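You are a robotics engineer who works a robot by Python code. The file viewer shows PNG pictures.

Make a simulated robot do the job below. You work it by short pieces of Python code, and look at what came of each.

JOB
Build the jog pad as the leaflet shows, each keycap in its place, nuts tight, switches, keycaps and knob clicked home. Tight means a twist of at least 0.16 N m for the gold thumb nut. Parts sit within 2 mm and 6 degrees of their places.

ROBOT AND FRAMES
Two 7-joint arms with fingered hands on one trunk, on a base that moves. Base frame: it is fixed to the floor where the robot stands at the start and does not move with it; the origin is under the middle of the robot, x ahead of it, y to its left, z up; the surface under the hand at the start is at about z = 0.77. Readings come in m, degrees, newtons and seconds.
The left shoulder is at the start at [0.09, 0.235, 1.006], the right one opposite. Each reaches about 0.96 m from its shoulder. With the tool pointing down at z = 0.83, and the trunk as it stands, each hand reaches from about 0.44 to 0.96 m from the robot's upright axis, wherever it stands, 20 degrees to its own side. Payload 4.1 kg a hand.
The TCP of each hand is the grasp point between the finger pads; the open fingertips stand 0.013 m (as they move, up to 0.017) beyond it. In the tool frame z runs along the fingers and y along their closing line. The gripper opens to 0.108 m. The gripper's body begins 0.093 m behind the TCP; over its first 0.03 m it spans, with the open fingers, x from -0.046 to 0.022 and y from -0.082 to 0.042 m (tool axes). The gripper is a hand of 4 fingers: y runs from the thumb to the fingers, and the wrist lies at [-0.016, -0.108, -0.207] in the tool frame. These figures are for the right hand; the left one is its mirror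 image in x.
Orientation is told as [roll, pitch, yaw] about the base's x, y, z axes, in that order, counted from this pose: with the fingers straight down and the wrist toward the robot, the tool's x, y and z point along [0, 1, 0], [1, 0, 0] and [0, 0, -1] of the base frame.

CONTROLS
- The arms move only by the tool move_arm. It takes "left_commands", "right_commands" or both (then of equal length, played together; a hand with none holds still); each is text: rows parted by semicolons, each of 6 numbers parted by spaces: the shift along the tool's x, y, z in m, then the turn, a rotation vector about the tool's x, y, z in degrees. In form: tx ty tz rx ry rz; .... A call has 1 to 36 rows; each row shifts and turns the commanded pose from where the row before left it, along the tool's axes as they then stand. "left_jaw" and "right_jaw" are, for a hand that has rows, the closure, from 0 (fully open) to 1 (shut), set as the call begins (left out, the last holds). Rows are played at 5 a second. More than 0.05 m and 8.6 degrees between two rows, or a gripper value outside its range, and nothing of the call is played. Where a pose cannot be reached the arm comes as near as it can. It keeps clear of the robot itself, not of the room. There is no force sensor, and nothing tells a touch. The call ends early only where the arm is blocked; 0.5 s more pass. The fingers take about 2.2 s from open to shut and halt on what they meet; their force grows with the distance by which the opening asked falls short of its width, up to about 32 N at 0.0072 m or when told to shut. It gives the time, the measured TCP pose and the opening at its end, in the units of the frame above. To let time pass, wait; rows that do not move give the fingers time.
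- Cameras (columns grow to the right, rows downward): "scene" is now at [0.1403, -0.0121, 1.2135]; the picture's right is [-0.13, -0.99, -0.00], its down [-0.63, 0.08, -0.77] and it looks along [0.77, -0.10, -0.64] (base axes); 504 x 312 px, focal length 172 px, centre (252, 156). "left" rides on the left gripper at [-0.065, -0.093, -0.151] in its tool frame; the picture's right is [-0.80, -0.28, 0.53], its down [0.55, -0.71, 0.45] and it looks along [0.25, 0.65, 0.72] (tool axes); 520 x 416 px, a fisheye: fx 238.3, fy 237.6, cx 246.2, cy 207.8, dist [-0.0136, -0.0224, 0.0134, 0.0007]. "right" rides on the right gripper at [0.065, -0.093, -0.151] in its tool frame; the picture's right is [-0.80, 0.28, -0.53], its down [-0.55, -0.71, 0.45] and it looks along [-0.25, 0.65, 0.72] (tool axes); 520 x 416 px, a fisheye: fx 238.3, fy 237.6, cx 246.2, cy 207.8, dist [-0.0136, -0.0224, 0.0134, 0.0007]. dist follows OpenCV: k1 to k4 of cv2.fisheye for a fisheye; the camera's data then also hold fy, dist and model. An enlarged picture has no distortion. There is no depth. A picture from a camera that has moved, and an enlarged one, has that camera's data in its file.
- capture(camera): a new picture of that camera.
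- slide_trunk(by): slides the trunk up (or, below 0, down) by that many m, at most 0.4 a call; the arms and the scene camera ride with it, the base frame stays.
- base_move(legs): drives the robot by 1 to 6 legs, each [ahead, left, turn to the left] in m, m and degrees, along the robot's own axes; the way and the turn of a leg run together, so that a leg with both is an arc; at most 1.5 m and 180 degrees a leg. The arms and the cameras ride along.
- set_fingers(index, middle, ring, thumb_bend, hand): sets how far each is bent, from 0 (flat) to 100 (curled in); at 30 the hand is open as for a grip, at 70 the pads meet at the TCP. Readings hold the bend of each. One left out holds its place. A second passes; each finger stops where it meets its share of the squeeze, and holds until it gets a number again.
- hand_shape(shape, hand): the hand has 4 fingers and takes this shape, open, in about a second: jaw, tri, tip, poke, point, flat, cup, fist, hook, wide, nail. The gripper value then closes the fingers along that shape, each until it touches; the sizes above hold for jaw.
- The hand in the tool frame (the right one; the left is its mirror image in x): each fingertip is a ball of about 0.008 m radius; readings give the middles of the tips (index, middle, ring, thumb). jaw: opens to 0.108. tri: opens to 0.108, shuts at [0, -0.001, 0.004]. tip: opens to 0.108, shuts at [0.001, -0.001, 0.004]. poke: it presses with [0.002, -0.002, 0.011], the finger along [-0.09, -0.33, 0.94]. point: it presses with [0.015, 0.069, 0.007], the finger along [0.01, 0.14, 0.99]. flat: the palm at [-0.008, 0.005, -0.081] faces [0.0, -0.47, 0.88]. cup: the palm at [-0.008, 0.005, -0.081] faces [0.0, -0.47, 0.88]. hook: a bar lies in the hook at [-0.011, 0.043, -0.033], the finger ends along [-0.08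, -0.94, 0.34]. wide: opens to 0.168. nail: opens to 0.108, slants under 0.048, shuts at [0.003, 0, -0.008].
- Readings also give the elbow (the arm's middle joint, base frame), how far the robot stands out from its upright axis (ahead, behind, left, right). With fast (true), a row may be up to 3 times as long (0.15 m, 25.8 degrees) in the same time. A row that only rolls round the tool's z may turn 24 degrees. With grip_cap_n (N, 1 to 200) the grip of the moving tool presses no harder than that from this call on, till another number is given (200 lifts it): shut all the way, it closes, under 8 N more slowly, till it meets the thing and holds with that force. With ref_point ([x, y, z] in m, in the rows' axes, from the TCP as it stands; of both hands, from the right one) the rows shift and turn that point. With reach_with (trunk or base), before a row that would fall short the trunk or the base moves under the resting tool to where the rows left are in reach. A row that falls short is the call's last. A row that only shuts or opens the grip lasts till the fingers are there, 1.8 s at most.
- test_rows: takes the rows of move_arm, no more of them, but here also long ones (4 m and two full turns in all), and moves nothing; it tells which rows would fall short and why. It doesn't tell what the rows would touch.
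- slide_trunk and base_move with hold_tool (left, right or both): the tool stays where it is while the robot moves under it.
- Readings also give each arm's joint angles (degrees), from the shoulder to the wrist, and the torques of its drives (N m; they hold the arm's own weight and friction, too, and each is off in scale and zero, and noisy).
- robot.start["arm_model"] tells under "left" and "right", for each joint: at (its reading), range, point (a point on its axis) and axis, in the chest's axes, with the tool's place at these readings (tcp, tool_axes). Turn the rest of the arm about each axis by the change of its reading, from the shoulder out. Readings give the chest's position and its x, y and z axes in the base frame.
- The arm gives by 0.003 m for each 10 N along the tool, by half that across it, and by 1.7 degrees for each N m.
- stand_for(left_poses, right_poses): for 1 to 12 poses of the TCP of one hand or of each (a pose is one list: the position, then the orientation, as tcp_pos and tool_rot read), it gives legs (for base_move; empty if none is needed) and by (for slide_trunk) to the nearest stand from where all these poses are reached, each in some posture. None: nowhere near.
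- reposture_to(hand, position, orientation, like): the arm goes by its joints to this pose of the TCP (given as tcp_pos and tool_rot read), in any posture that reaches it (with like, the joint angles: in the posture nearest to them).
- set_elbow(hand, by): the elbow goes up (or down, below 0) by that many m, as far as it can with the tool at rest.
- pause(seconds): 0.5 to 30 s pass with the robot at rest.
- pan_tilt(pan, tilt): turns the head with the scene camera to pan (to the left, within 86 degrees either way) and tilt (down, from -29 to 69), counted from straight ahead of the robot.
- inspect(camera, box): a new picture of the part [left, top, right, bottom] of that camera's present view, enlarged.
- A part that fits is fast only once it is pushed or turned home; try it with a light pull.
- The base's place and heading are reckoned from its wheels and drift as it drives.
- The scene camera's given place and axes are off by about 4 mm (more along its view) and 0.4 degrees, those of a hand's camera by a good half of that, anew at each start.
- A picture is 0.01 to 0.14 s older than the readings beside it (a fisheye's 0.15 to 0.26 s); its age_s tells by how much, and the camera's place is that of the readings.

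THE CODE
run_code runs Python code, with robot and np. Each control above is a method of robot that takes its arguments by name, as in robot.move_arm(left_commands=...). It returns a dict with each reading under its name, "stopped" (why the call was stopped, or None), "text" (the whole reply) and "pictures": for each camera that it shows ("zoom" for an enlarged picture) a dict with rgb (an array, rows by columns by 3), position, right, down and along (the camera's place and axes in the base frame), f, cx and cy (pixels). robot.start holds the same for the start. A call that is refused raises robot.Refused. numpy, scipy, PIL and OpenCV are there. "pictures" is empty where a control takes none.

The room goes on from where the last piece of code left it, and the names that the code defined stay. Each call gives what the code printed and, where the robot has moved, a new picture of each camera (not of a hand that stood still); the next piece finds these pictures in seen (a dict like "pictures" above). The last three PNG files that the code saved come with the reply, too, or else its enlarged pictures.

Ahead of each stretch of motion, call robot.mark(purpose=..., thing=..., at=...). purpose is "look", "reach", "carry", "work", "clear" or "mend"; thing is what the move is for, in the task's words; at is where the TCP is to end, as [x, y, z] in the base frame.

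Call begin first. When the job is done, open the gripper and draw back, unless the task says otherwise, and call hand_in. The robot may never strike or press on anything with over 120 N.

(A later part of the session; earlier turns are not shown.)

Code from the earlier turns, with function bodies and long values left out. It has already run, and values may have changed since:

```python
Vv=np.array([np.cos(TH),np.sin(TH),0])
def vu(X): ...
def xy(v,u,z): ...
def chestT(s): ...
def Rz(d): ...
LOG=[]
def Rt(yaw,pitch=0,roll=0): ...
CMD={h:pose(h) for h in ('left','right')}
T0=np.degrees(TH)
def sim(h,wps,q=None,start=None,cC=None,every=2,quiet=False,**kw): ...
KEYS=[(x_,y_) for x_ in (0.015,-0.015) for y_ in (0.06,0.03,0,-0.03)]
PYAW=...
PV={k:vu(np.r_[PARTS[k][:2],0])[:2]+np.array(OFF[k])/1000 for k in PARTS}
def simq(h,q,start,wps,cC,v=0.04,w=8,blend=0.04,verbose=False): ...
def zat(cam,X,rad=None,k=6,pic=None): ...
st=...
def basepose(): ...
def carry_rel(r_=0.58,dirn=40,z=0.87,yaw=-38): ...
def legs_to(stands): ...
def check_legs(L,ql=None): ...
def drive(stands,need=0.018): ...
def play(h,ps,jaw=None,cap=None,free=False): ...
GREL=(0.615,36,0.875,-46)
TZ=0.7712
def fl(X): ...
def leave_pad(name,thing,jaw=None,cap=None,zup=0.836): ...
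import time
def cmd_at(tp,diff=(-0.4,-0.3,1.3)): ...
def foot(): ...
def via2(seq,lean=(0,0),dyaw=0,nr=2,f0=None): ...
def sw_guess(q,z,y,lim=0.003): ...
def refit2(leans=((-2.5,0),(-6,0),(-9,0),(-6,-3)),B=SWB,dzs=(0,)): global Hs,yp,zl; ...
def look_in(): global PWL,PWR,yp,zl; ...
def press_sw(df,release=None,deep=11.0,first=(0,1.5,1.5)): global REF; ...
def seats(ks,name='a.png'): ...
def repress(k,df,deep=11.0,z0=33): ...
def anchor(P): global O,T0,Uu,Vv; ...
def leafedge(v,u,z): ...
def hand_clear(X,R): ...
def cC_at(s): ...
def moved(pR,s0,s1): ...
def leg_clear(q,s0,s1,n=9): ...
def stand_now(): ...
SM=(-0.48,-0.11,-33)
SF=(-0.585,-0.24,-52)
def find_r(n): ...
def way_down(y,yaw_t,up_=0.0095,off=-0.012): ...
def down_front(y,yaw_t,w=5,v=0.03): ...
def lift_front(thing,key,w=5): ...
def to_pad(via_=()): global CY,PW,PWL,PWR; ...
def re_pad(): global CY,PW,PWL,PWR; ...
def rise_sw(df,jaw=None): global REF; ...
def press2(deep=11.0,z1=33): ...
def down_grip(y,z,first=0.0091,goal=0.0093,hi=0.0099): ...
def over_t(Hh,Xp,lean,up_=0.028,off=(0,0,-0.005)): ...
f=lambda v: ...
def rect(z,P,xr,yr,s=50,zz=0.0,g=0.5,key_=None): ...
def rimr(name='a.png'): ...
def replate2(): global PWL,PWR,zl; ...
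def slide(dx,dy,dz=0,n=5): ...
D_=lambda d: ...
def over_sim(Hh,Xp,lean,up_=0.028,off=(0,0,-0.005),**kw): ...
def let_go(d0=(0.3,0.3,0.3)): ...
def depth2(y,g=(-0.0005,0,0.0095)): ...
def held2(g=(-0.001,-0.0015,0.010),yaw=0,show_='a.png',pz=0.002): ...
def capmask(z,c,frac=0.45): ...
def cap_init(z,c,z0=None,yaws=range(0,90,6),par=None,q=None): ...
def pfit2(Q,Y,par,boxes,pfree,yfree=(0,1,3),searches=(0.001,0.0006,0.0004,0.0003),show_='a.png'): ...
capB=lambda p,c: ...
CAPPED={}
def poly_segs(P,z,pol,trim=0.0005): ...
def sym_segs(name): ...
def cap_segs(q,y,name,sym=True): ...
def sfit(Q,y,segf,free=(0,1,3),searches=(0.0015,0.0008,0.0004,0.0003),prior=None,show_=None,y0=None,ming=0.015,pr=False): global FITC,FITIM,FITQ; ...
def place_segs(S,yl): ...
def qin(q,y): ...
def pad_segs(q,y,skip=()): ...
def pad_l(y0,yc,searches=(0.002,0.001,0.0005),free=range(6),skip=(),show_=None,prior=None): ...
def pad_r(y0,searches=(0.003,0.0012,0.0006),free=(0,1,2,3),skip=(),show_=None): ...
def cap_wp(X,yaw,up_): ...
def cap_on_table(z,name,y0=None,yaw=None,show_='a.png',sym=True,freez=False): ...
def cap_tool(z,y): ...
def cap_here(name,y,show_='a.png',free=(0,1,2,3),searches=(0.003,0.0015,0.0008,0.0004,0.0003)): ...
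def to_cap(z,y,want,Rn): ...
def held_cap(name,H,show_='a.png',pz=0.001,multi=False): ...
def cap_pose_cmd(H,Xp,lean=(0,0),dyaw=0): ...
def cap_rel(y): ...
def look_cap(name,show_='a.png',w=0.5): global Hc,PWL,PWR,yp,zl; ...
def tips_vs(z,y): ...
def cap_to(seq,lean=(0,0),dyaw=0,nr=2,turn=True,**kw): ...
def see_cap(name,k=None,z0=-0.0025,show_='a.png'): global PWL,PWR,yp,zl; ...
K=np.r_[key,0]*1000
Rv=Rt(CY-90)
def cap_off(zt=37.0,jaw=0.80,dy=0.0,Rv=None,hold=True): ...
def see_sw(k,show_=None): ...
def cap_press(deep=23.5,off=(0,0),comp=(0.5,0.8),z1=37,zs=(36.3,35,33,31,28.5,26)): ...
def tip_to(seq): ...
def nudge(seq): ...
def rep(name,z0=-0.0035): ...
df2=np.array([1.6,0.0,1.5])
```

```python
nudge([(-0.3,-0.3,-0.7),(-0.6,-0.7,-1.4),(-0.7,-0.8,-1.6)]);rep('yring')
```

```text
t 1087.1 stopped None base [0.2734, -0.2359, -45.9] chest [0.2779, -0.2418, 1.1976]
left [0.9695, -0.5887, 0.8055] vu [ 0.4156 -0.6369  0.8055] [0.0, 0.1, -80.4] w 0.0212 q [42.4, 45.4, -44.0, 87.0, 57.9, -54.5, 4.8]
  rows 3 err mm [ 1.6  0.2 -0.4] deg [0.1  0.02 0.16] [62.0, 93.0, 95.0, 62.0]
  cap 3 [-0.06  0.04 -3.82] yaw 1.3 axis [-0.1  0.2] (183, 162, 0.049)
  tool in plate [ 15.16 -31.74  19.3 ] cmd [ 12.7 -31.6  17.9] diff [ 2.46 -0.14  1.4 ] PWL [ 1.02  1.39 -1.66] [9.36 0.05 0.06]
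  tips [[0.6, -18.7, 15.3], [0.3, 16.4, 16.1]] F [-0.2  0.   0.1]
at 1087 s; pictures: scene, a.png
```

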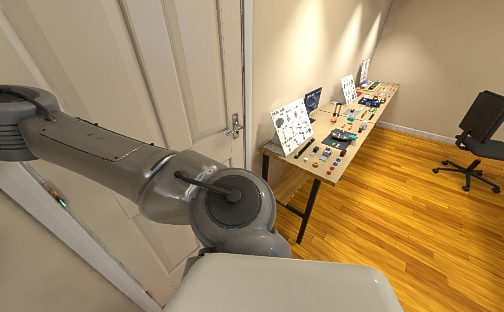

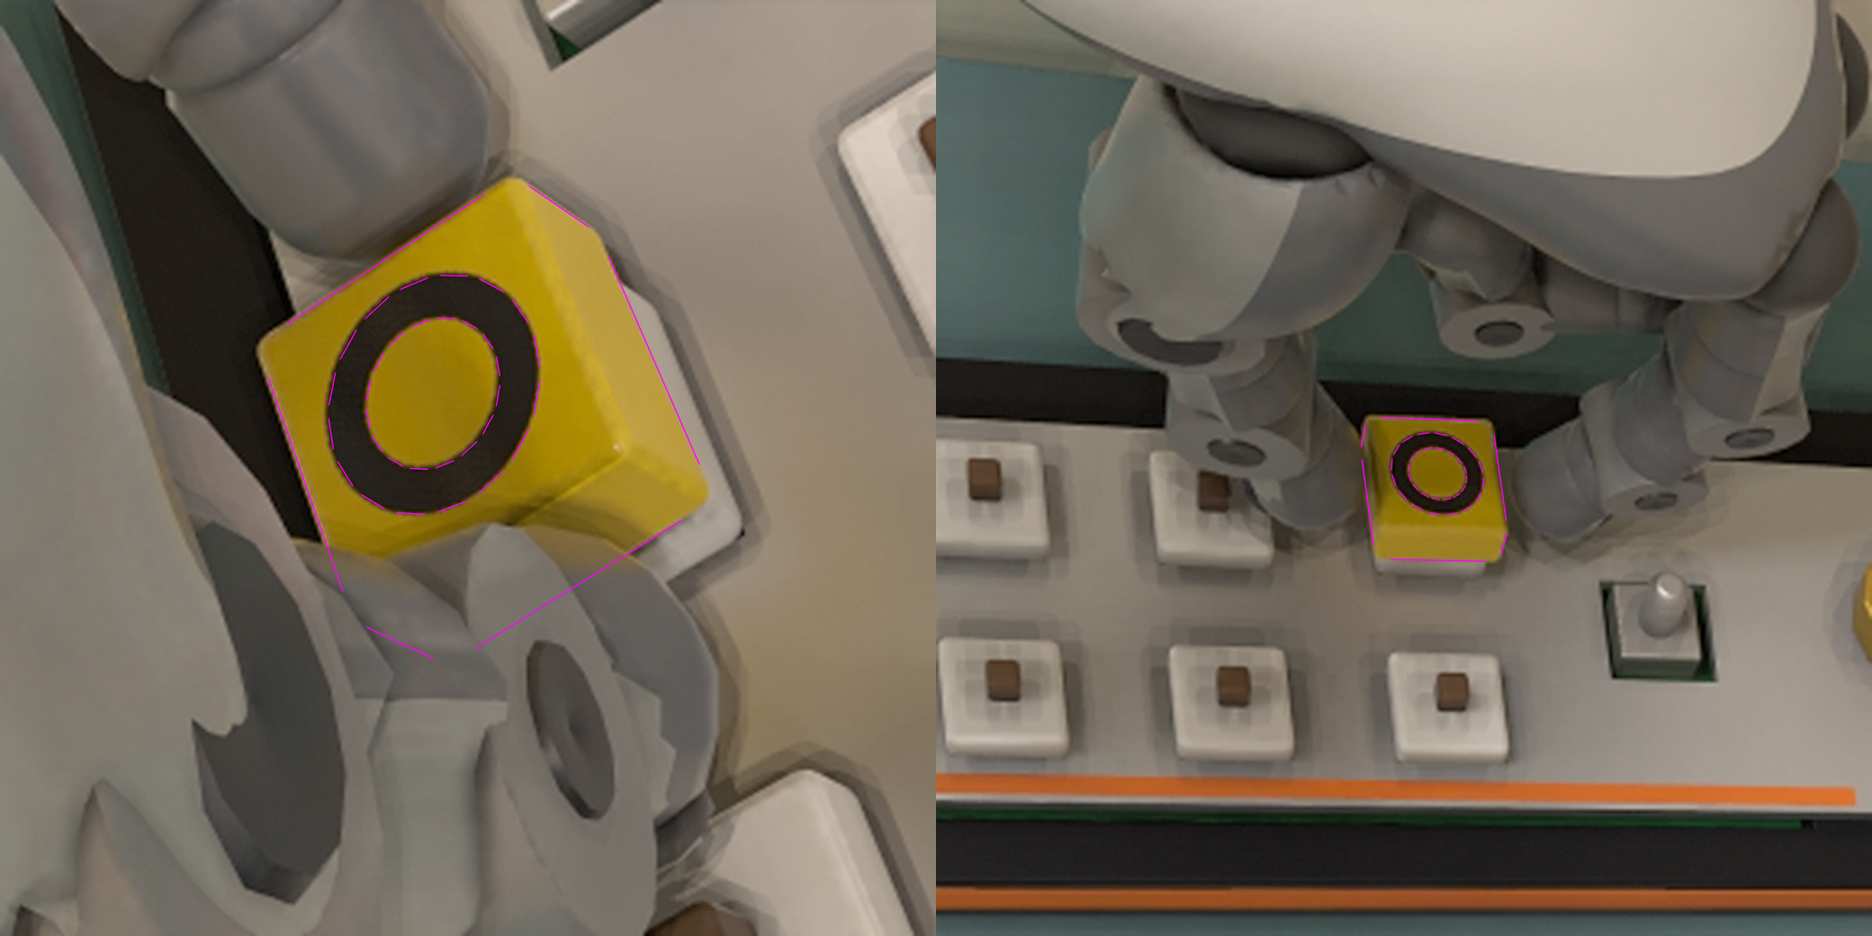

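```python
nudge([(0,-0.45,0),(0,-0.9,0)]);rep('yring')
```

```text
t 1087.6 stopped None base [0.2734, -0.2359, -45.9] chest [0.2779, -0.2417, 1.1976]
left [0.9694, -0.5887, 0.8055] vu [ 0.4155 -0.6369  0.8055] [0.0, 0.1, -80.4] w 0.0212 q [42.4, 45.4, -44.0, 87.0, 57.9, -54.5, 4.8]
  rows 2 err mm [ 1.4  1.1 -0.4] deg [0.1  0.02 0.16] [62.0, 93.0, 95.0, 62.0]
  cap 3 [-0.07  0.03 -3.84] yaw 1.2 axis [-0.1  0.3] (183, 165, 0.048)
  tool in plate [ 15.   -31.74  19.02] cmd [ 12.7 -32.5  17.9] diff [2.3  0.76 1.12] PWL [ 1.03  1.35 -1.25] [9.38 0.1  0.06]
  tips [[0.5, -18.7, 15.0], [0.1, 16.4, 15.8]] F [-0.1 -0.3  0.1]
at 1088 s; pictures: scene, a.png
```

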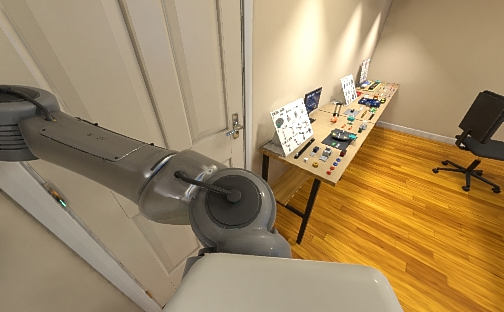

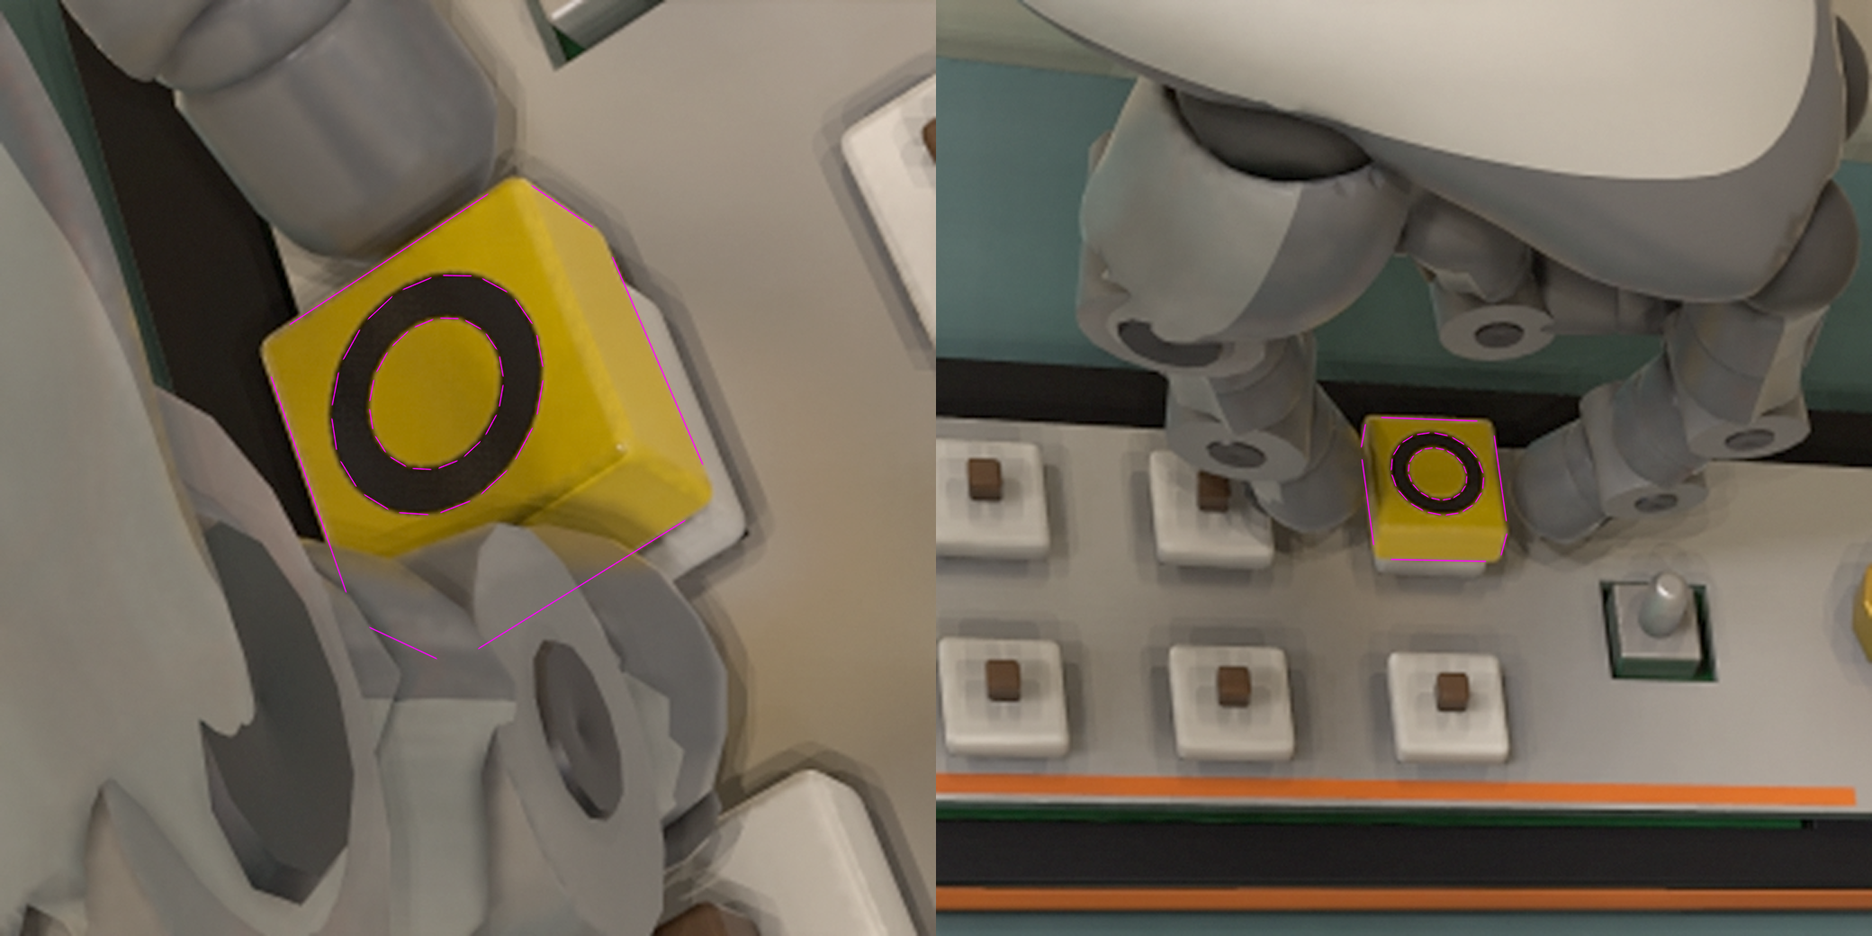

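```python
nudge([(0,-0.5,0),(0,-1.0,0)]);rep('yring')
```

```text
t 1088.1 stopped None base [0.2734, -0.2359, -45.9] chest [0.2778, -0.2417, 1.1976]
left [0.97, -0.5894, 0.8056] vu [ 0.416  -0.6377  0.8056] [0.0, 0.1, -80.4] w 0.0212 q [42.4, 45.3, -44.0, 86.9, 57.8, -54.5, 4.9]
  rows 2 err mm [ 1.8  1.4 -0.3] deg [0.1  0.02 0.16] [62.0, 93.0, 95.0, 62.0]
  cap 3 [-0.05  0.05 -3.79] yaw 1.5 axis [-0.2  0.2] (174, 158, 0.057)
  tool in plate [ 14.37 -32.33  18.77] cmd [ 12.7 -33.5  17.9] diff [1.67 1.17 0.87] PWL [-0.97 -0.52 -1.26] [9.34 0.03 0.11]
  tips [[-0.2, -19.3, 14.8], [0.3, 16.9, 15.9]] F [-0.2 -0.4 -0.5]
at 1088 s; pictures: scene, a.png
```

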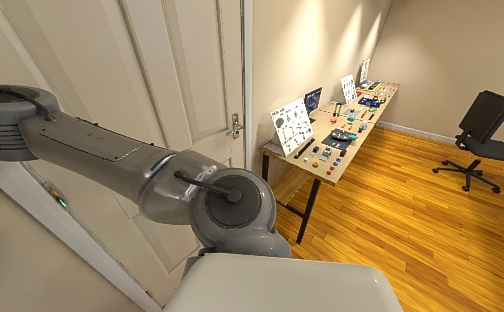

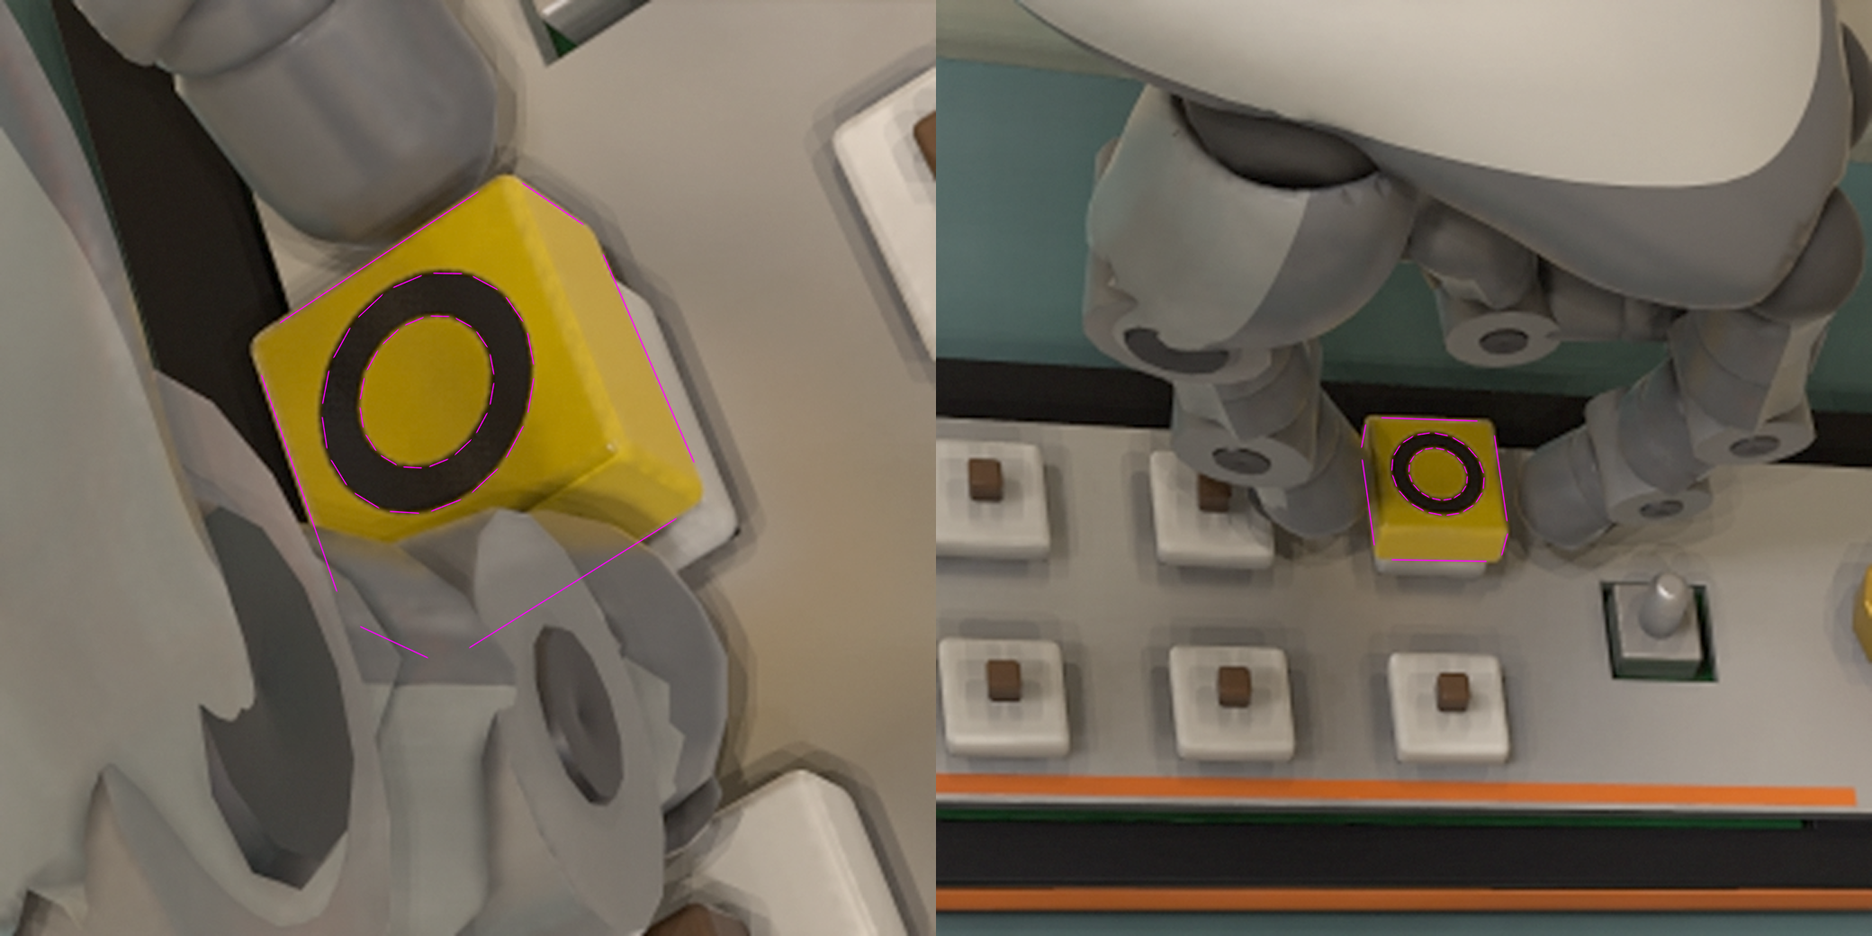

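```python
nudge([(0,-0.5,0),(0,-1.0,0)]);rep('yring');print(st['left_fingertips'])
```

```text
t 1088.9 stopped None base [0.2734, -0.2358, -45.9] chest [0.2778, -0.2415, 1.1976]
left [0.97, -0.5912, 0.8062] vu [ 0.4157 -0.6394  0.8062] [0.0, 0.1, -80.4] w 0.022 q [42.7, 45.0, -44.1, 86.5, 57.9, -54.5, 4.8]
  rows 2 err mm [1.7 0.6 0.3] deg [0.1  0.02 0.16] [62.0, 93.0, 95.0, 62.0]
  cap 3 [-0.12  0.16 -3.69] yaw 1.4 axis [-0.1 -0.1] (171, 160, 0.047)
  tool in plate [ 14.38 -34.3   18.67] cmd [ 12.7 -34.5  17.9] diff [1.68 0.2  0.77] PWL [-0.59  0.04 -1.57] [ 9.39 -0.01  0.02]
  tips [[-0.2, -21.3, 14.7], [0.4, 15.6, 16.0]] F [0.1 1.2 0.8]
[[0.0004, 0.017, 0.0039], [0.0087, -0.0041, -0.0519], [0.0271, -0.0069, -0.0585], [0.0011, -0.0199, 0.0028]]
at 1089 s; pictures: scene, a.png
```

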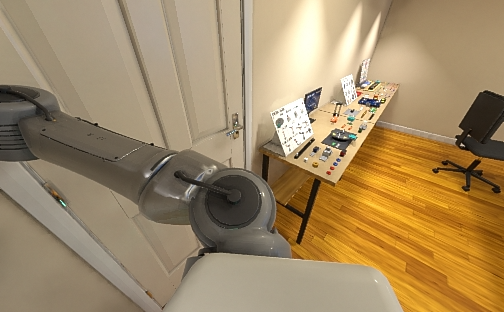

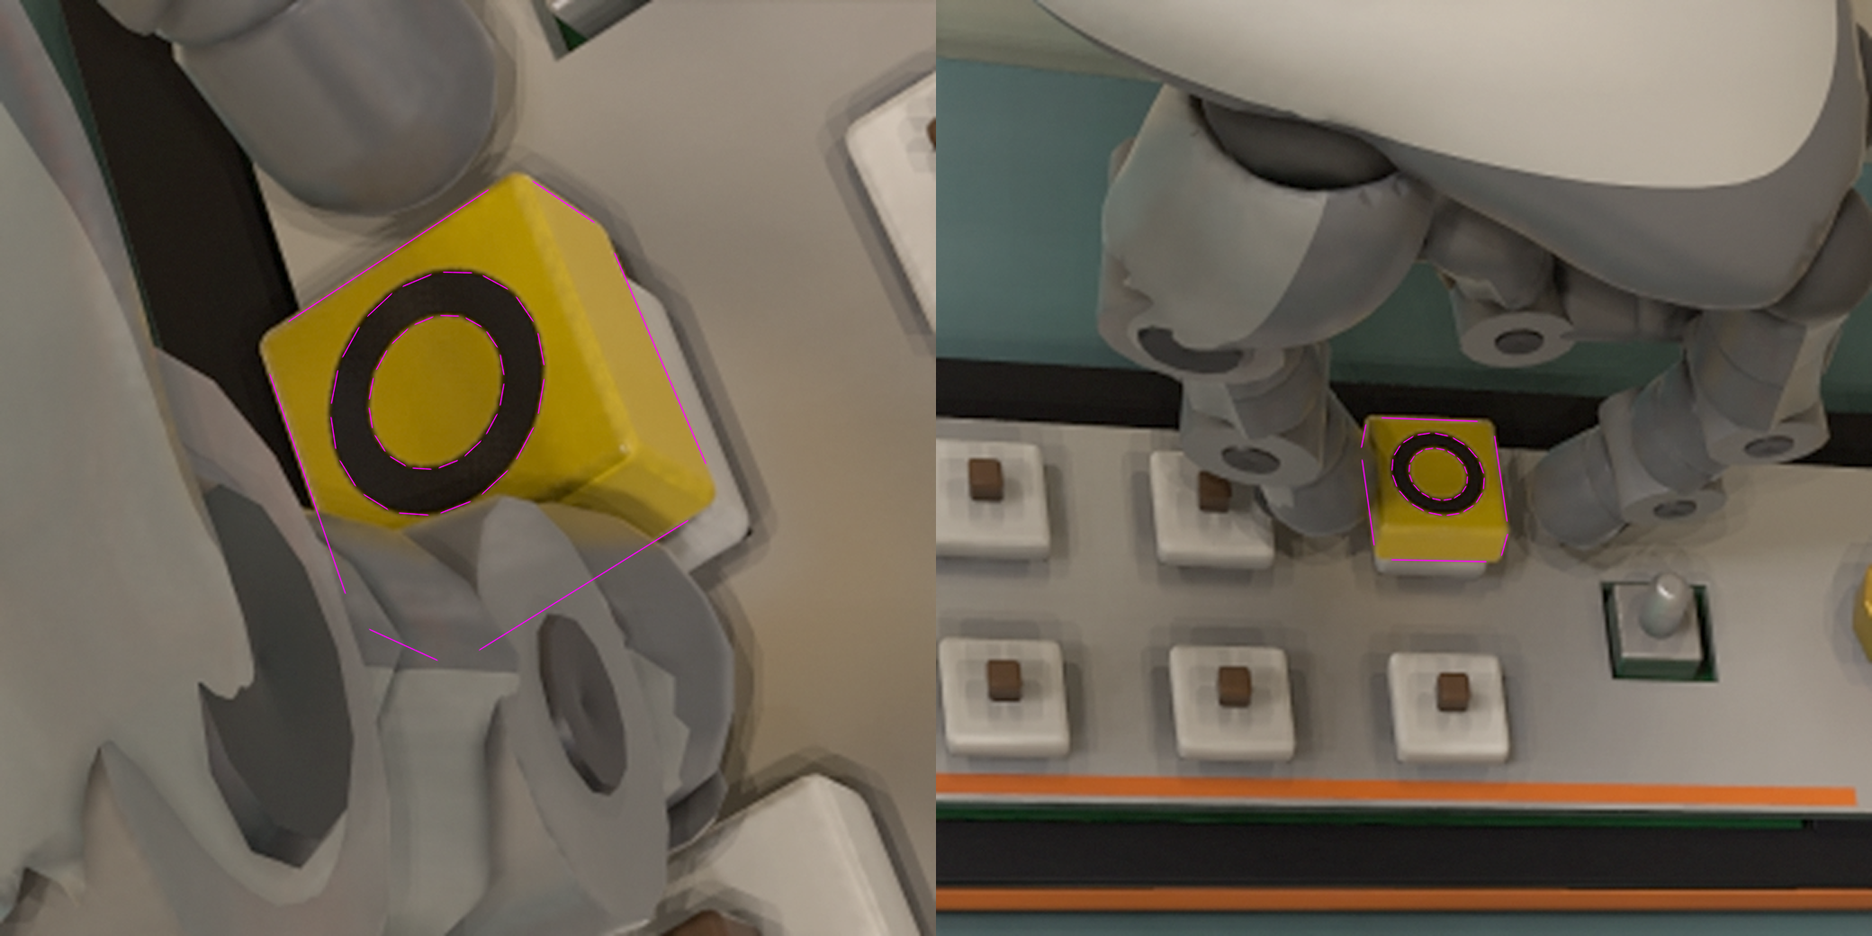

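```python
robot.mark(purpose='clear',thing='yellow ring keycap',at=fl(cmd_at(K+[0,-0.6,42],df2)))
play('left',[(cmd_at(K+[x_,y_,z_],df2),Rv) for x_,y_,z_ in ((-0.5,-2.4,19.5),(-0.3,-0.8,20),(-0.2,-0.4,23),(-0.2,-0.4,29),(-0.2,-0.4,36),(-0.2,-0.4,42))])
rep('yring');CAPPED[3]='yring';SEATZ=0.00795
p,R=CMD['left'];w=[(np.r_[p[:2],0.84],R),carry_rel(*GREL)];q_,_=sim('left',w,v=0.04,w=6,blend=0.025)
print(check_legs(legs_to([SM,SF]),q_))
for l in LOG[::-1]:
    if 'robot x, y, heading' in l and abs(l['robot x, y, heading'][2]+45.9)>5 : print(l['clock'],l['robot x, y, heading'],l['left_joint angles'],l['left_tcp_pos'],l['left_tool_rot']);break
```

```text
t 1090.6 stopped None base [0.2734, -0.2359, -45.9] chest [0.2779, -0.2416, 1.1976]
left [0.9704, -0.5876, 0.8276] vu [ 0.4166 -0.6359  0.8276] [0.0, 0.1, -80.4] w 0.0209 q [43.2, 46.8, -43.1, 89.3, 58.8, -56.6, 5.9]
  rows 6 err mm [ 2.2  0.  -0.9] deg [0.1  0.02 0.16] [62.0, 93.0, 95.0, 62.0]
  cap 3 [-0.1   0.17 -3.58] yaw 1.5 axis [-0.2 -0.1] (179, 172, 0.036)
  tool in plate [ 15.75 -30.16  41.96] cmd [ 13.2 -30.4  40.5] diff [2.55 0.24 1.46] PWL [ 0.79  0.45 -2.05] [ 9.32  0.01 -0.06]
  tips [[1.2, -17.1, 38.0], [1.6, 18.4, 39.2]] F [ 0.4 -1.1 -0.5]
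0 [ 0.412 -0.626  0.839] [ 43  48 -43  92  59 -58   7] ((0.068, 'leaf'), (0.043, 'back'), (0.044, 'back')) 
2 [ 0.397 -0.561  0.85 ] [ 36  56 -40 105  62 -58   7] ((0.057, 'chart'), (0.051, 'back'), (0.056, 'back')) 
4 [ 0.381 -0.489  0.86 ] [ 27  66 -35 116  65 -55   6] ((0.057, 'leaf'), (0.061, 'back'), (0.057, 'leaf')) 
6 [ 0.364 -0.417  0.87 ] [ 17  76 -30 125  71 -50   2] ((0.052, 'leaf'), (0.072, 'back'), (0.045, 'leaf')) 
8 [ 0.356 -0.381  0.875] [ 11  83 -27 129  74 -45   0] ((0.053, 'leaf'), (0.078, 'back'), (0.04, 'leaf')) 
rows 9 worst (0.04, 'leaf', 2, 8) end [ 11  83 -27 129  74 -45   0] 
base clearance {'left': (0.033, 'leaf', 0, 0.1), 'right': (0.065, 'right', 1, 1.0)}
0.033
802.9 [0.2166, -0.1507, 18.0] [82.4, 95.4, -119.3, 129.2, 59.1, -12.8, 19.8] [0.5783, 0.3475, 0.8754] [0.3, -0.3, -28.0]
at 1091 s; pictures: scene, left, a.png
```

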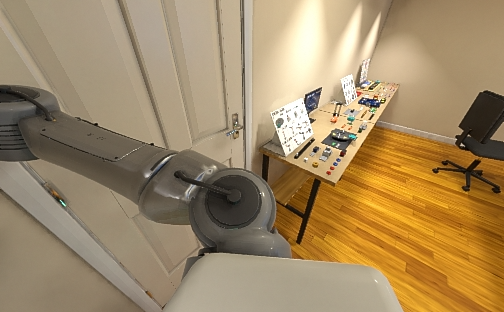

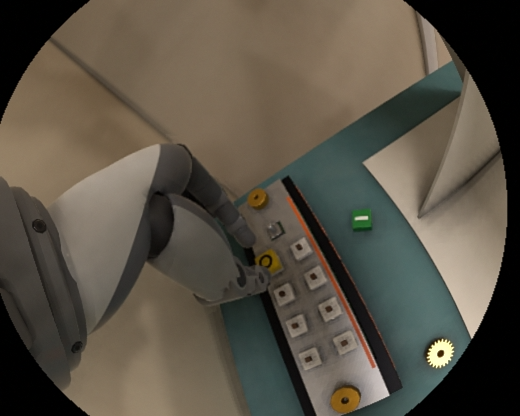

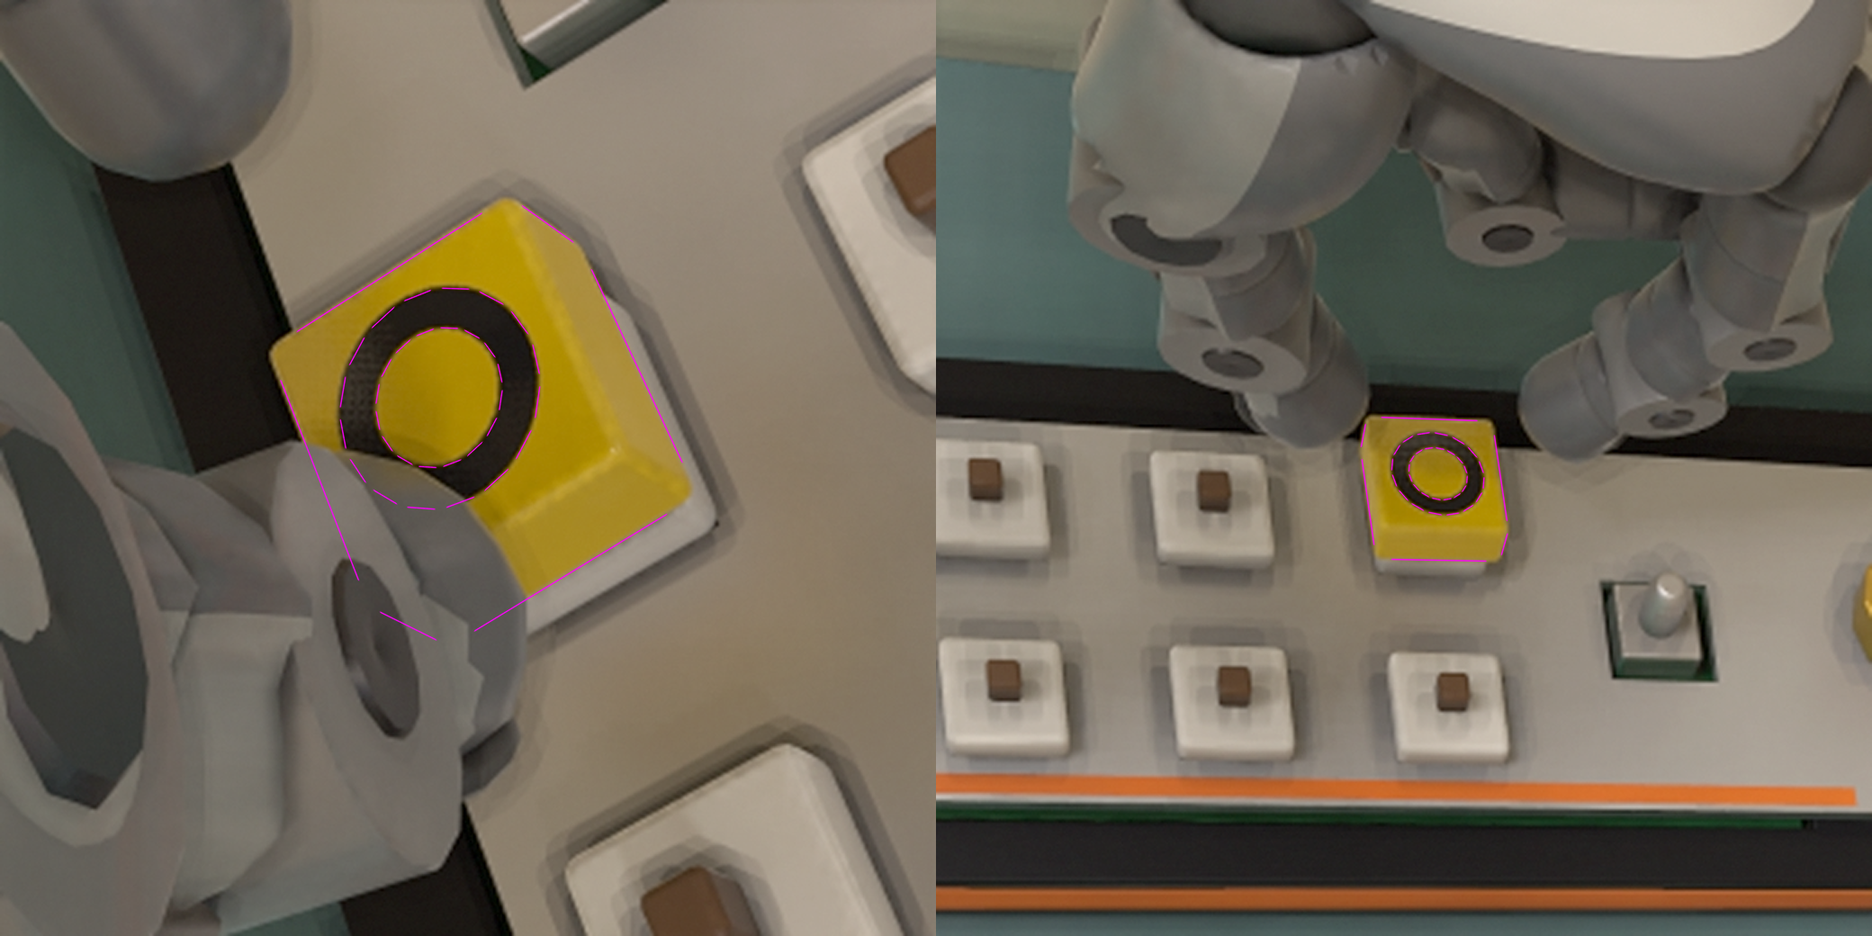

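```python
prev=None
for l in LOG:
    if 'left_joint angles' in l and 560<l.get('clock',0)<1030:
        k_=(tuple(np.round(l['robot x, y, heading'],2)),tuple(np.round(np.array(l['left_tcp_pos'])/0.03)))
        if k_!=prev: print(l['clock'],l['robot x, y, heading'],np.round(vu(l['left_tcp_pos']),3),np.round(l['left_tool_rot']).astype(int),np.round(l['left_joint angles']).astype(int),'elb z',l['left_elbow'][2])
        prev=k_
print(st['left_elbow'])
```

```text
356 -0.387  0.874] [  0   0 -92] [  73   94 -109  129   57  -15   22] elb z 1.284
583.0 [0.2199, -0.2111, -4.5] [0.279 0.083 0.874] [  0   0 -50] [  73   94 -109  129   58  -15   21] elb z 1.2844
588.0 [0.22, -0.2111, -4.5] [0.278 0.081 0.8  ] [  0   0 -30] [ 38  86 -82 123  16 -26  66] elb z 1.1888
589.1 [0.22, -0.2111, -4.5] [0.277 0.082 0.784] [  0   0 -30] [ 35  85 -81 122  14 -26  67] elb z 1.1753
592.5 [0.22, -0.2111, -4.5] [0.273 0.084 0.876] [  0   0 -51] [  73   95 -110  129   58  -14   20] elb z 1.286
594.9 [0.2784, -0.2321, -46.4] [ 0.353 -0.383  0.876] [  0   0 -93] [  73   95 -110  129   58  -14   20] elb z 1.2859
597.3 [0.2784, -0.232, -46.3] [ 0.41  -0.648  0.807] [  0   1 -80] [  74   55 -102   87   67  -22   33] elb z 1.1892
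641.6 [0.2784, -0.232, -46.3] [ 0.412 -0.645  0.789] [  0   0 -80] [  72   54 -102   86   62  -18   37] elb z 1.1765
651.0 [0.2784, -0.232, -46.3] [ 0.412 -0.644  0.796] [  0   0 -80] [  72   55 -102   87   62  -18   36] elb z 1.1795
654.1 [0.2784, -0.232, -46.3] [ 0.412 -0.643  0.795] [  0   0 -80] [  72   55 -102   86   62  -18   36] elb z 1.1747
656.4 [0.2784, -0.232, -46.3] [ 0.412 -0.642  0.796] [  0   0 -80] [  72   55 -102   87   62  -19   36] elb z 1.1806
659.0 [0.2784, -0.232, -46.3] [ 0.413 -0.641  0.788] [  0   0 -80] [  71   55 -101   86   61  -18   36] elb z 1.1736
665.9 [0.2784, -0.232, -46.3] [ 0.413 -0.641  0.828] [  0   0 -80] [  76   58 -104   90   64  -20   36] elb z 1.2049
668.9 [0.2784, -0.232, -46.3] [ 0.413 -0.639  0.814] [  0   0 -80] [  74   57 -103   89   63  -19   37] elb z 1.1947
680.5 [0.2784, -0.232, -46.3] [ 0.361 -0.383  0.876] [  0   0 -92] [  73   94 -110  128   59  -14   20] elb z 1.284
684.6 [0.2205, -0.1755, 8.2] [0.21  0.234 0.874] [  0   0 -38] [  73   94 -110  128   58  -14   20] elb z 1.2854
687.7 [0.2205, -0.1755, 8.2] [0.209 0.234 0.795] [  0   0 -68] [ 66  82 -98 111 125 -28 -66] elb z 1.2383
692.5 [0.2206, -0.1755, 8.2] [0.211 0.238 0.876] [  0   0 -38] [  77   95 -113  129   63  -15   16] elb z 1.2878
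696.0 [0.2739, -0.2372, -46.6] [ 0.358 -0.386  0.875] [  0   0 -93] [  77   95 -113  129   63  -15   16] elb z 1.289
698.7 [0.2738, -0.2372, -46.6] [ 0.384 -0.639  0.804] [ -2  -3 -81] [ 70  58 -99  92  58 -18  39] elb z 1.1745
764.5 [0.2738, -0.2372, -46.6] [ 0.353 -0.389  0.875] [  0   0 -92] [  76   95 -111  129   62  -16   18] elb z 1.2839
767.3 [0.1584, 0.1863, -14.3] [0.302 0.384 0.875] [  0   0 -60] [  76   95 -111  129   63  -16   18] elb z 1.2839
769.9 [0.1585, 0.1862, -14.4] [0.295 0.389 0.796] [  0   0 -89] [  70   84 -103  115  124  -25  -62] elb z 1.2471
771.1 [0.1585, 0.1861, -14.4] [0.295 0.39  0.787] [  0   0 -88] [  70   83 -103  113  124  -24  -63] elb z 1.2412
775.2 [0.1585, 0.1861, -14.4] [0.3   0.389 0.876] [  0   0 -61] [  80   95 -117  130   60  -14   20] elb z 1.2873
779.4 [0.2764, -0.2295, -47.1] [ 0.355 -0.387  0.876] [  0   0 -93] [  80   95 -116  130   60  -14   20] elb z 1.2865
781.6 [0.2764, -0.2294, -47.0] [ 0.415 -0.608  0.808] [  2   3 -80] [  76   61 -106   95   60  -22   39] elb z 1.2009
791.0 [0.2764, -0.2294, -47.0] [ 0.356 -0.386  0.875] [  0   0 -93] [  79   95 -116  130   57  -14   21] elb z 1.2882
794.3 [0.2165, -0.1507, 18.0] [0.138 0.334 0.874] [  0   0 -28] [  79   95 -116  130   57  -14   21] elb z 1.2862
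798.0 [0.2166, -0.1507, 18.0] [0.135 0.339 0.795] [ 0  0 16] [ 40  86 -88 128   5 -46  96] elb z 1.1764
802.9 [0.2166, -0.1507, 18.0] [0.139 0.339 0.875] [  0   0 -28] [  82   95 -119  129   59  -13   20] elb z 1.2946
806.0 [0.2762, -0.2373, -46.9] [ 0.358 -0.388  0.878] [  0   0 -93] [  83   95 -120  129   60  -13   19] elb z 1.2946
808.4 [0.2762, -0.2371, -46.9] [ 0.387 -0.614  0.804] [  2   2 -80] [  72   61 -102   98   49  -24   48] elb z 1.1838
828.2 [0.2762, -0.2371, -46.9] [ 0.391 -0.633  0.82 ] [  0   0 -81] [  76   60 -105   95   56  -20   44] elb z 1.2004
845.4 [0.2762, -0.2371, -46.9] [ 0.355 -0.393  0.875] [  0   0 -93] [  83   94 -120  129   56  -12   23] elb z 1.2891
848.8 [-0.0688, -0.3018, -45.9] [ 0.005 -0.411  0.875] [  0   0 -92] [  84   94 -121  129   57  -12   22] elb z 1.2912
851.6 [-0.0687, -0.3016, -45.9] [ 0.053 -0.444  0.796] [  0   0 -54] [ 49  83 -91 118  15 -35  85] elb z 1.1843
852.6 [-0.0687, -0.3016, -45.9] [ 0.052 -0.443  0.785] [  0   0 -54] [ 48  82 -91 117  14 -34  85] elb z 1.1731
853.1 [-0.0687, -0.3016, -45.9] [ 0.051 -0.444  0.784] [  0   0 -54] [ 48  82 -91 117  14 -34  85] elb z 1.1722
857.2 [-0.0687, -0.3016, -45.9] [ 0.009 -0.404  0.875] [  0   0 -92] [  85   95 -123  129   57  -12   22] elb z 1.2963
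861.0 [0.277, -0.2413, -46.3] [ 0.362 -0.383  0.875] [  0   0 -92] [  84   95 -123  129   57  -12   22] elb z 1.2941
863.9 [0.2769, -0.2413, -46.3] [ 0.421 -0.575  0.805] [  2  -1 -79] [  69   66 -102   99   45  -19   48] elb z 1.19
869.5 [0.2769, -0.2413, -46.3] [ 0.42  -0.571  0.818] [  0   0 -81] [  75   67 -108  100   54  -16   43] elb z 1.2164
880.7 [0.2769, -0.2413, -46.3] [ 0.359 -0.391  0.874] [  0   0 -92] [  85   94 -123  129   56  -12   24] elb z 1.294
884.1 [-0.0667, -0.3105, -45.1] [ 0.009 -0.41   0.876] [  0   0 -92] [  85   94 -123  129   56  -12   24] elb z 1.2935
886.3 [-0.0665, -0.3103, -45.0] [ 0.054 -0.556  0.797] [  0   0 -63] [ 60  70 -94 107  29 -32  71] elb z 1.1649
887.5 [-0.0665, -0.3104, -45.0] [ 0.054 -0.552  0.784] [  0   0 -63] [ 58  69 -93 106  27 -31  71] elb z 1.1561
892.0 [-0.0665, -0.3103, -45.0] [ 0.013 -0.405  0.873] [  0   0 -91] [  86   94 -125  128   52  -10   27] elb z 1.2961
895.8 [0.2795, -0.2365, -46.3] [ 0.358 -0.384  0.874] [  0   0 -92] [  87   94 -126  129   53  -10   26] elb z 1.2984
898.9 [0.2794, -0.2364, -46.3] [ 0.386 -0.578  0.806] [  2  -1 -77] [  68   66 -100  104   36  -24   58] elb z 1.1793
935.5 [0.2794, -0.2364, -46.3] [ 0.362 -0.387  0.876] [  0   0 -92] [  90   94 -129  128   56  -10   24] elb z 1.3019
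939.1 [-0.0771, -0.3145, -45.8] [ 0.003 -0.414  0.875] [  0   0 -92] [  90   94 -129  128   56  -10   24] elb z 1.302
941.9 [-0.077, -0.3143, -45.8] [ 0.052 -0.642  0.797] [   0    0 -120] [ 71  53 -87  72 128 -44 -63] elb z 1.1689
942.8 [-0.0769, -0.3143, -45.8] [ 0.051 -0.645  0.786] [   0    0 -120] [ 70  52 -87  71 127 -44 -63] elb z 1.1604
948.3 [-0.0769, -0.3144, -45.8] [ 0.    -0.415  0.876] [  0   0 -92] [  8  78 -22 128  74 -49  -2] elb z 1.1158
952.1 [0.2742, -0.2382, -46.4] [ 0.356 -0.388  0.876] [  0   0 -92] [  8  78 -22 128  74 -49  -2] elb z 1.115
954.2 [0.2741, -0.2382, -46.4] [ 0.412 -0.547  0.805] [  2  -1 -81] [ 28  54 -36 103  54 -55   6] elb z 1.0063
967.5 [0.2741, -0.2381, -46.4] [ 0.415 -0.542  0.82 ] [  0   0 -81] [ 30  55 -35 104  58 -57   6] elb z 1.0193
975.3 [0.2741, -0.2382, -46.4] [ 0.353 -0.389  0.875] [  0   0 -93] [  8  79 -22 129  74 -49  -2] elb z 1.1155
978.8 [-0.0705, -0.3101, -45.6] [ 0.003 -0.407  0.876] [  0   0 -92] [  9  78 -22 129  74 -50  -2] elb z 1.1158
981.8 [-0.0704, -0.3099, -45.6] [ 0.052 -0.689  0.797] [   0    0 -101] [ 48  40 -43  75  76 -58 -27] elb z 1.0253
982.9 [-0.0704, -0.3099, -45.6] [ 0.051 -0.686  0.784] [   0    0 -101] [ 47  40 -43  75  76 -58 -28] elb z 1.0228
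992.7 [-0.0704, -0.3099, -45.6] [ 0.007 -0.411  0.871] [  0   0 -91] [  9  78 -22 128  73 -50  -2] elb z 1.11
994.4 [-0.0704, -0.3099, -45.6] [ 0.048 -0.458  0.788] [  0   0 -92] [ 17  65 -31 111  70 -50 -12] elb z 1.0374
1000.2 [-0.0704, -0.3099, -45.6] [ 0.006 -0.411  0.875] [  0   0 -91] [  9  78 -22 128  73 -50  -2] elb z 1.1126
1003.5 [0.2735, -0.236, -46.0] [ 0.354 -0.389  0.874] [  0   0 -92] [  9  78 -22 128  74 -50  -2] elb z 1.114
1005.6 [0.2734, -0.2359, -45.9] [ 0.384 -0.545  0.804] [  1  -1 -79] [ 27  52 -36 107  48 -57  13] elb z 0.9942
1021.3 [0.2734, -0.2359, -45.9] [ 0.386 -0.575  0.819] [  0   0 -80] [ 33  51 -38 103  54 -59  10] elb z 1.0042
1024.8 [0.2734, -0.2359, -45.9] [ 0.317 -0.341  0.796] [ -4   0 -69] [-10  67 -20 133  41 -49  27] elb z 1.0344
1026.5 [0.2734, -0.2359, -45.9] [ 0.313 -0.331  0.775] [ -6   0 -65] [-13  64 -20 131  38 -48  29] elb z 1.0238
[0.8471, -0.1538, 1.0304]
at 1091 s; pictures: none, as the robot has not moved
```

```python
def chest_at(stand):
    b0,h0=basepose();c,C=chestT(st);c=c+np.array([0.0025,0.0007,-0.0036]);cr=Rz(-h0)@(c-b0);Cr=Rz(-h0)@C
    b=xy(stand[0],stand[1],0);h=T0+stand[2];return (b+Rz(h)@cr,Rz(h)@Cr),b,h
def sim_pick(stand,v,u,yaw_t,q,verbose=False):
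    cC,b,h=chest_at(stand);s0=(b+Rz(h+GREL[1])@[GREL[0],0,0]+[0,0,GREL[2]],Rt(h+GREL[3]));R=Rt(T0+yaw_t);X=xy(v,u,0.784)
    w=[(X+[0,0,0.05]-Vv*0.015,R),(X+[0,0,0.02]-Vv*0.003,R),(X,R)]
    q1,e=simq('left',q,s0,w,cC,v=0.04,w=6,blend=0.025,verbose=verbose)
    q2,e=simq('left',q1,e,[(X+[0,0,0.025],R),s0],cC,v=0.03,w=5,blend=0.025);return q2
for yw in (-117,-27):
    print(yw);sim_pick(SF,*PV['ydot'],yw,q_)
print(PV,PYAW)
```

```text
-117
  n 7 worst (0.043, 'leaf', 2, 6) margin 16 maxstep 11 end [ 10  78 -30 113  98 -47 -46] 
  n 7 worst (0.047, 'leaf', 2, 0) margin 15 maxstep 11 end [ 11  83 -28 129  74 -44   0] 
-27
  n 16 worst (0.021, 'leaf', 2, 15) margin 8 maxstep 8 end [ -4  56 -25 128  12 -78  71] 
  n 18 worst (0.027, 'leaf', 2, 0) margin 12 maxstep 7 end [ 13  85 -31 129  74 -42   1] 
{'nutA': array([0.2364, 0.2421]), 'nutB': array([0.0486, 0.2934]), 's1': array([0.2886, 0.3845]), 's2': array([0.1974, 0.2311]), 's3': array([0.1292, 0.3315]), 's4': array([0.2675, 0.0835]), 's5': (np.float64(0.04959013606512066), np.float64(-0.44748488557065275)), 's6': (np.float64(0.05253160932608547), np.float64(-0.5549153968689604)), 's7': (np.float64(0.052113274954655266), np.float64(-0.6444106418425071)), 's8': (np.float64(0.052678307775455534), np.float64(-0.6877149024153567)), 'bluep': array([0.221 , 0.0862]), 'bluem': array([0.1711, 0.3439]), 'redm': array([0.1109, 0.2802]), 'greenp': array([0.088 , 0.3363]), 'redp': array([ 0.2451, -0.2569]), 'yring': array([ 0.31 , -0.341]), 'ydot': array([ 0.0391, -0.3631]), 'knob': array([ 0.374, -0.403]), 'greenm': array([ 0.321, -0.645])} {'nutA': 0, 'nutB': 0, 's1': -5, 's2': 12, 's3': 5, 's4': -35, 's5': np.float64(29.21525180434564), 's6': np.float64(19.66428751762936), 's7': np.float64(-36.54076273765914), 's8': np.float64(-17.98126935847234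), 'bluep': 45, 'bluem': -18, 'redm': 5, 'greenp': -13, 'redp': -20, 'yring': 18, 'ydot': -27, 'knob': 0, 'greenm': -24}
at 1091 s; pictures: none, as the robot has not moved
```

```python
name='ydot';key=KEYS[7]
leave_pad(name,'yellow dot keycap',0.75,5,zup=0.84);drive([SM,SF],need=0.02);time.sleep(0.8)
z=zat('left',xy(*PV[name],TZ+0.005),0.04);yc=cap_on_table(z,name,yaw=T0+PYAW[name]);print(vu(yc[:3]),yc[3]-T0,FITQ)
```

```text
rows 9 worst (0.04, 'leaf', 2, 8) end [ 11  83 -27 129  74 -45   0] 
t 1092.8 stopped None base [0.2733, -0.2359, -45.9] chest [0.2789, -0.2401, 1.1982]
left [0.8797, -0.3413, 0.8753] vu [ 0.3561 -0.3805  0.8753] [0.0, 0.2, -91.8] w 0.0266 q [10.3, 82.6, -26.4, 128.7, 74.6, -44.9, -1.1]
  rows 9 err mm [0.5 0.3 0.3] deg [ 0.2  -0.01  0.1 ] [60.0, 93.0, 95.0, 61.0]
(0.044, 'leaf')
base clearance {'left': (0.035, 'leaf', 1, 0.4), 'right': (0.067, 'right', 1, 1.0)}
t 1096.2 stopped None base [-0.0753, -0.3157, -44.9] chest [-0.07, -0.3199, 1.1976]
left [0.5353, -0.4099, 0.8775] vu [ 0.0059 -0.4073  0.8775] [0.0, 0.2, -90.9] w 0.0266 q [10.4, 82.6, -26.4, 128.8, 74.6, -45.0, -1.1]
sfit [  0.5632  -0.3587   0.7712 -19.2414   0.       0.    ] (80, 80, 0.022)
[ 0.0397 -0.3599  0.7712] -26.128791990429008 (80, 80, 0.022)
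at 1096 s; pictures: scene, right, left, a.png
```

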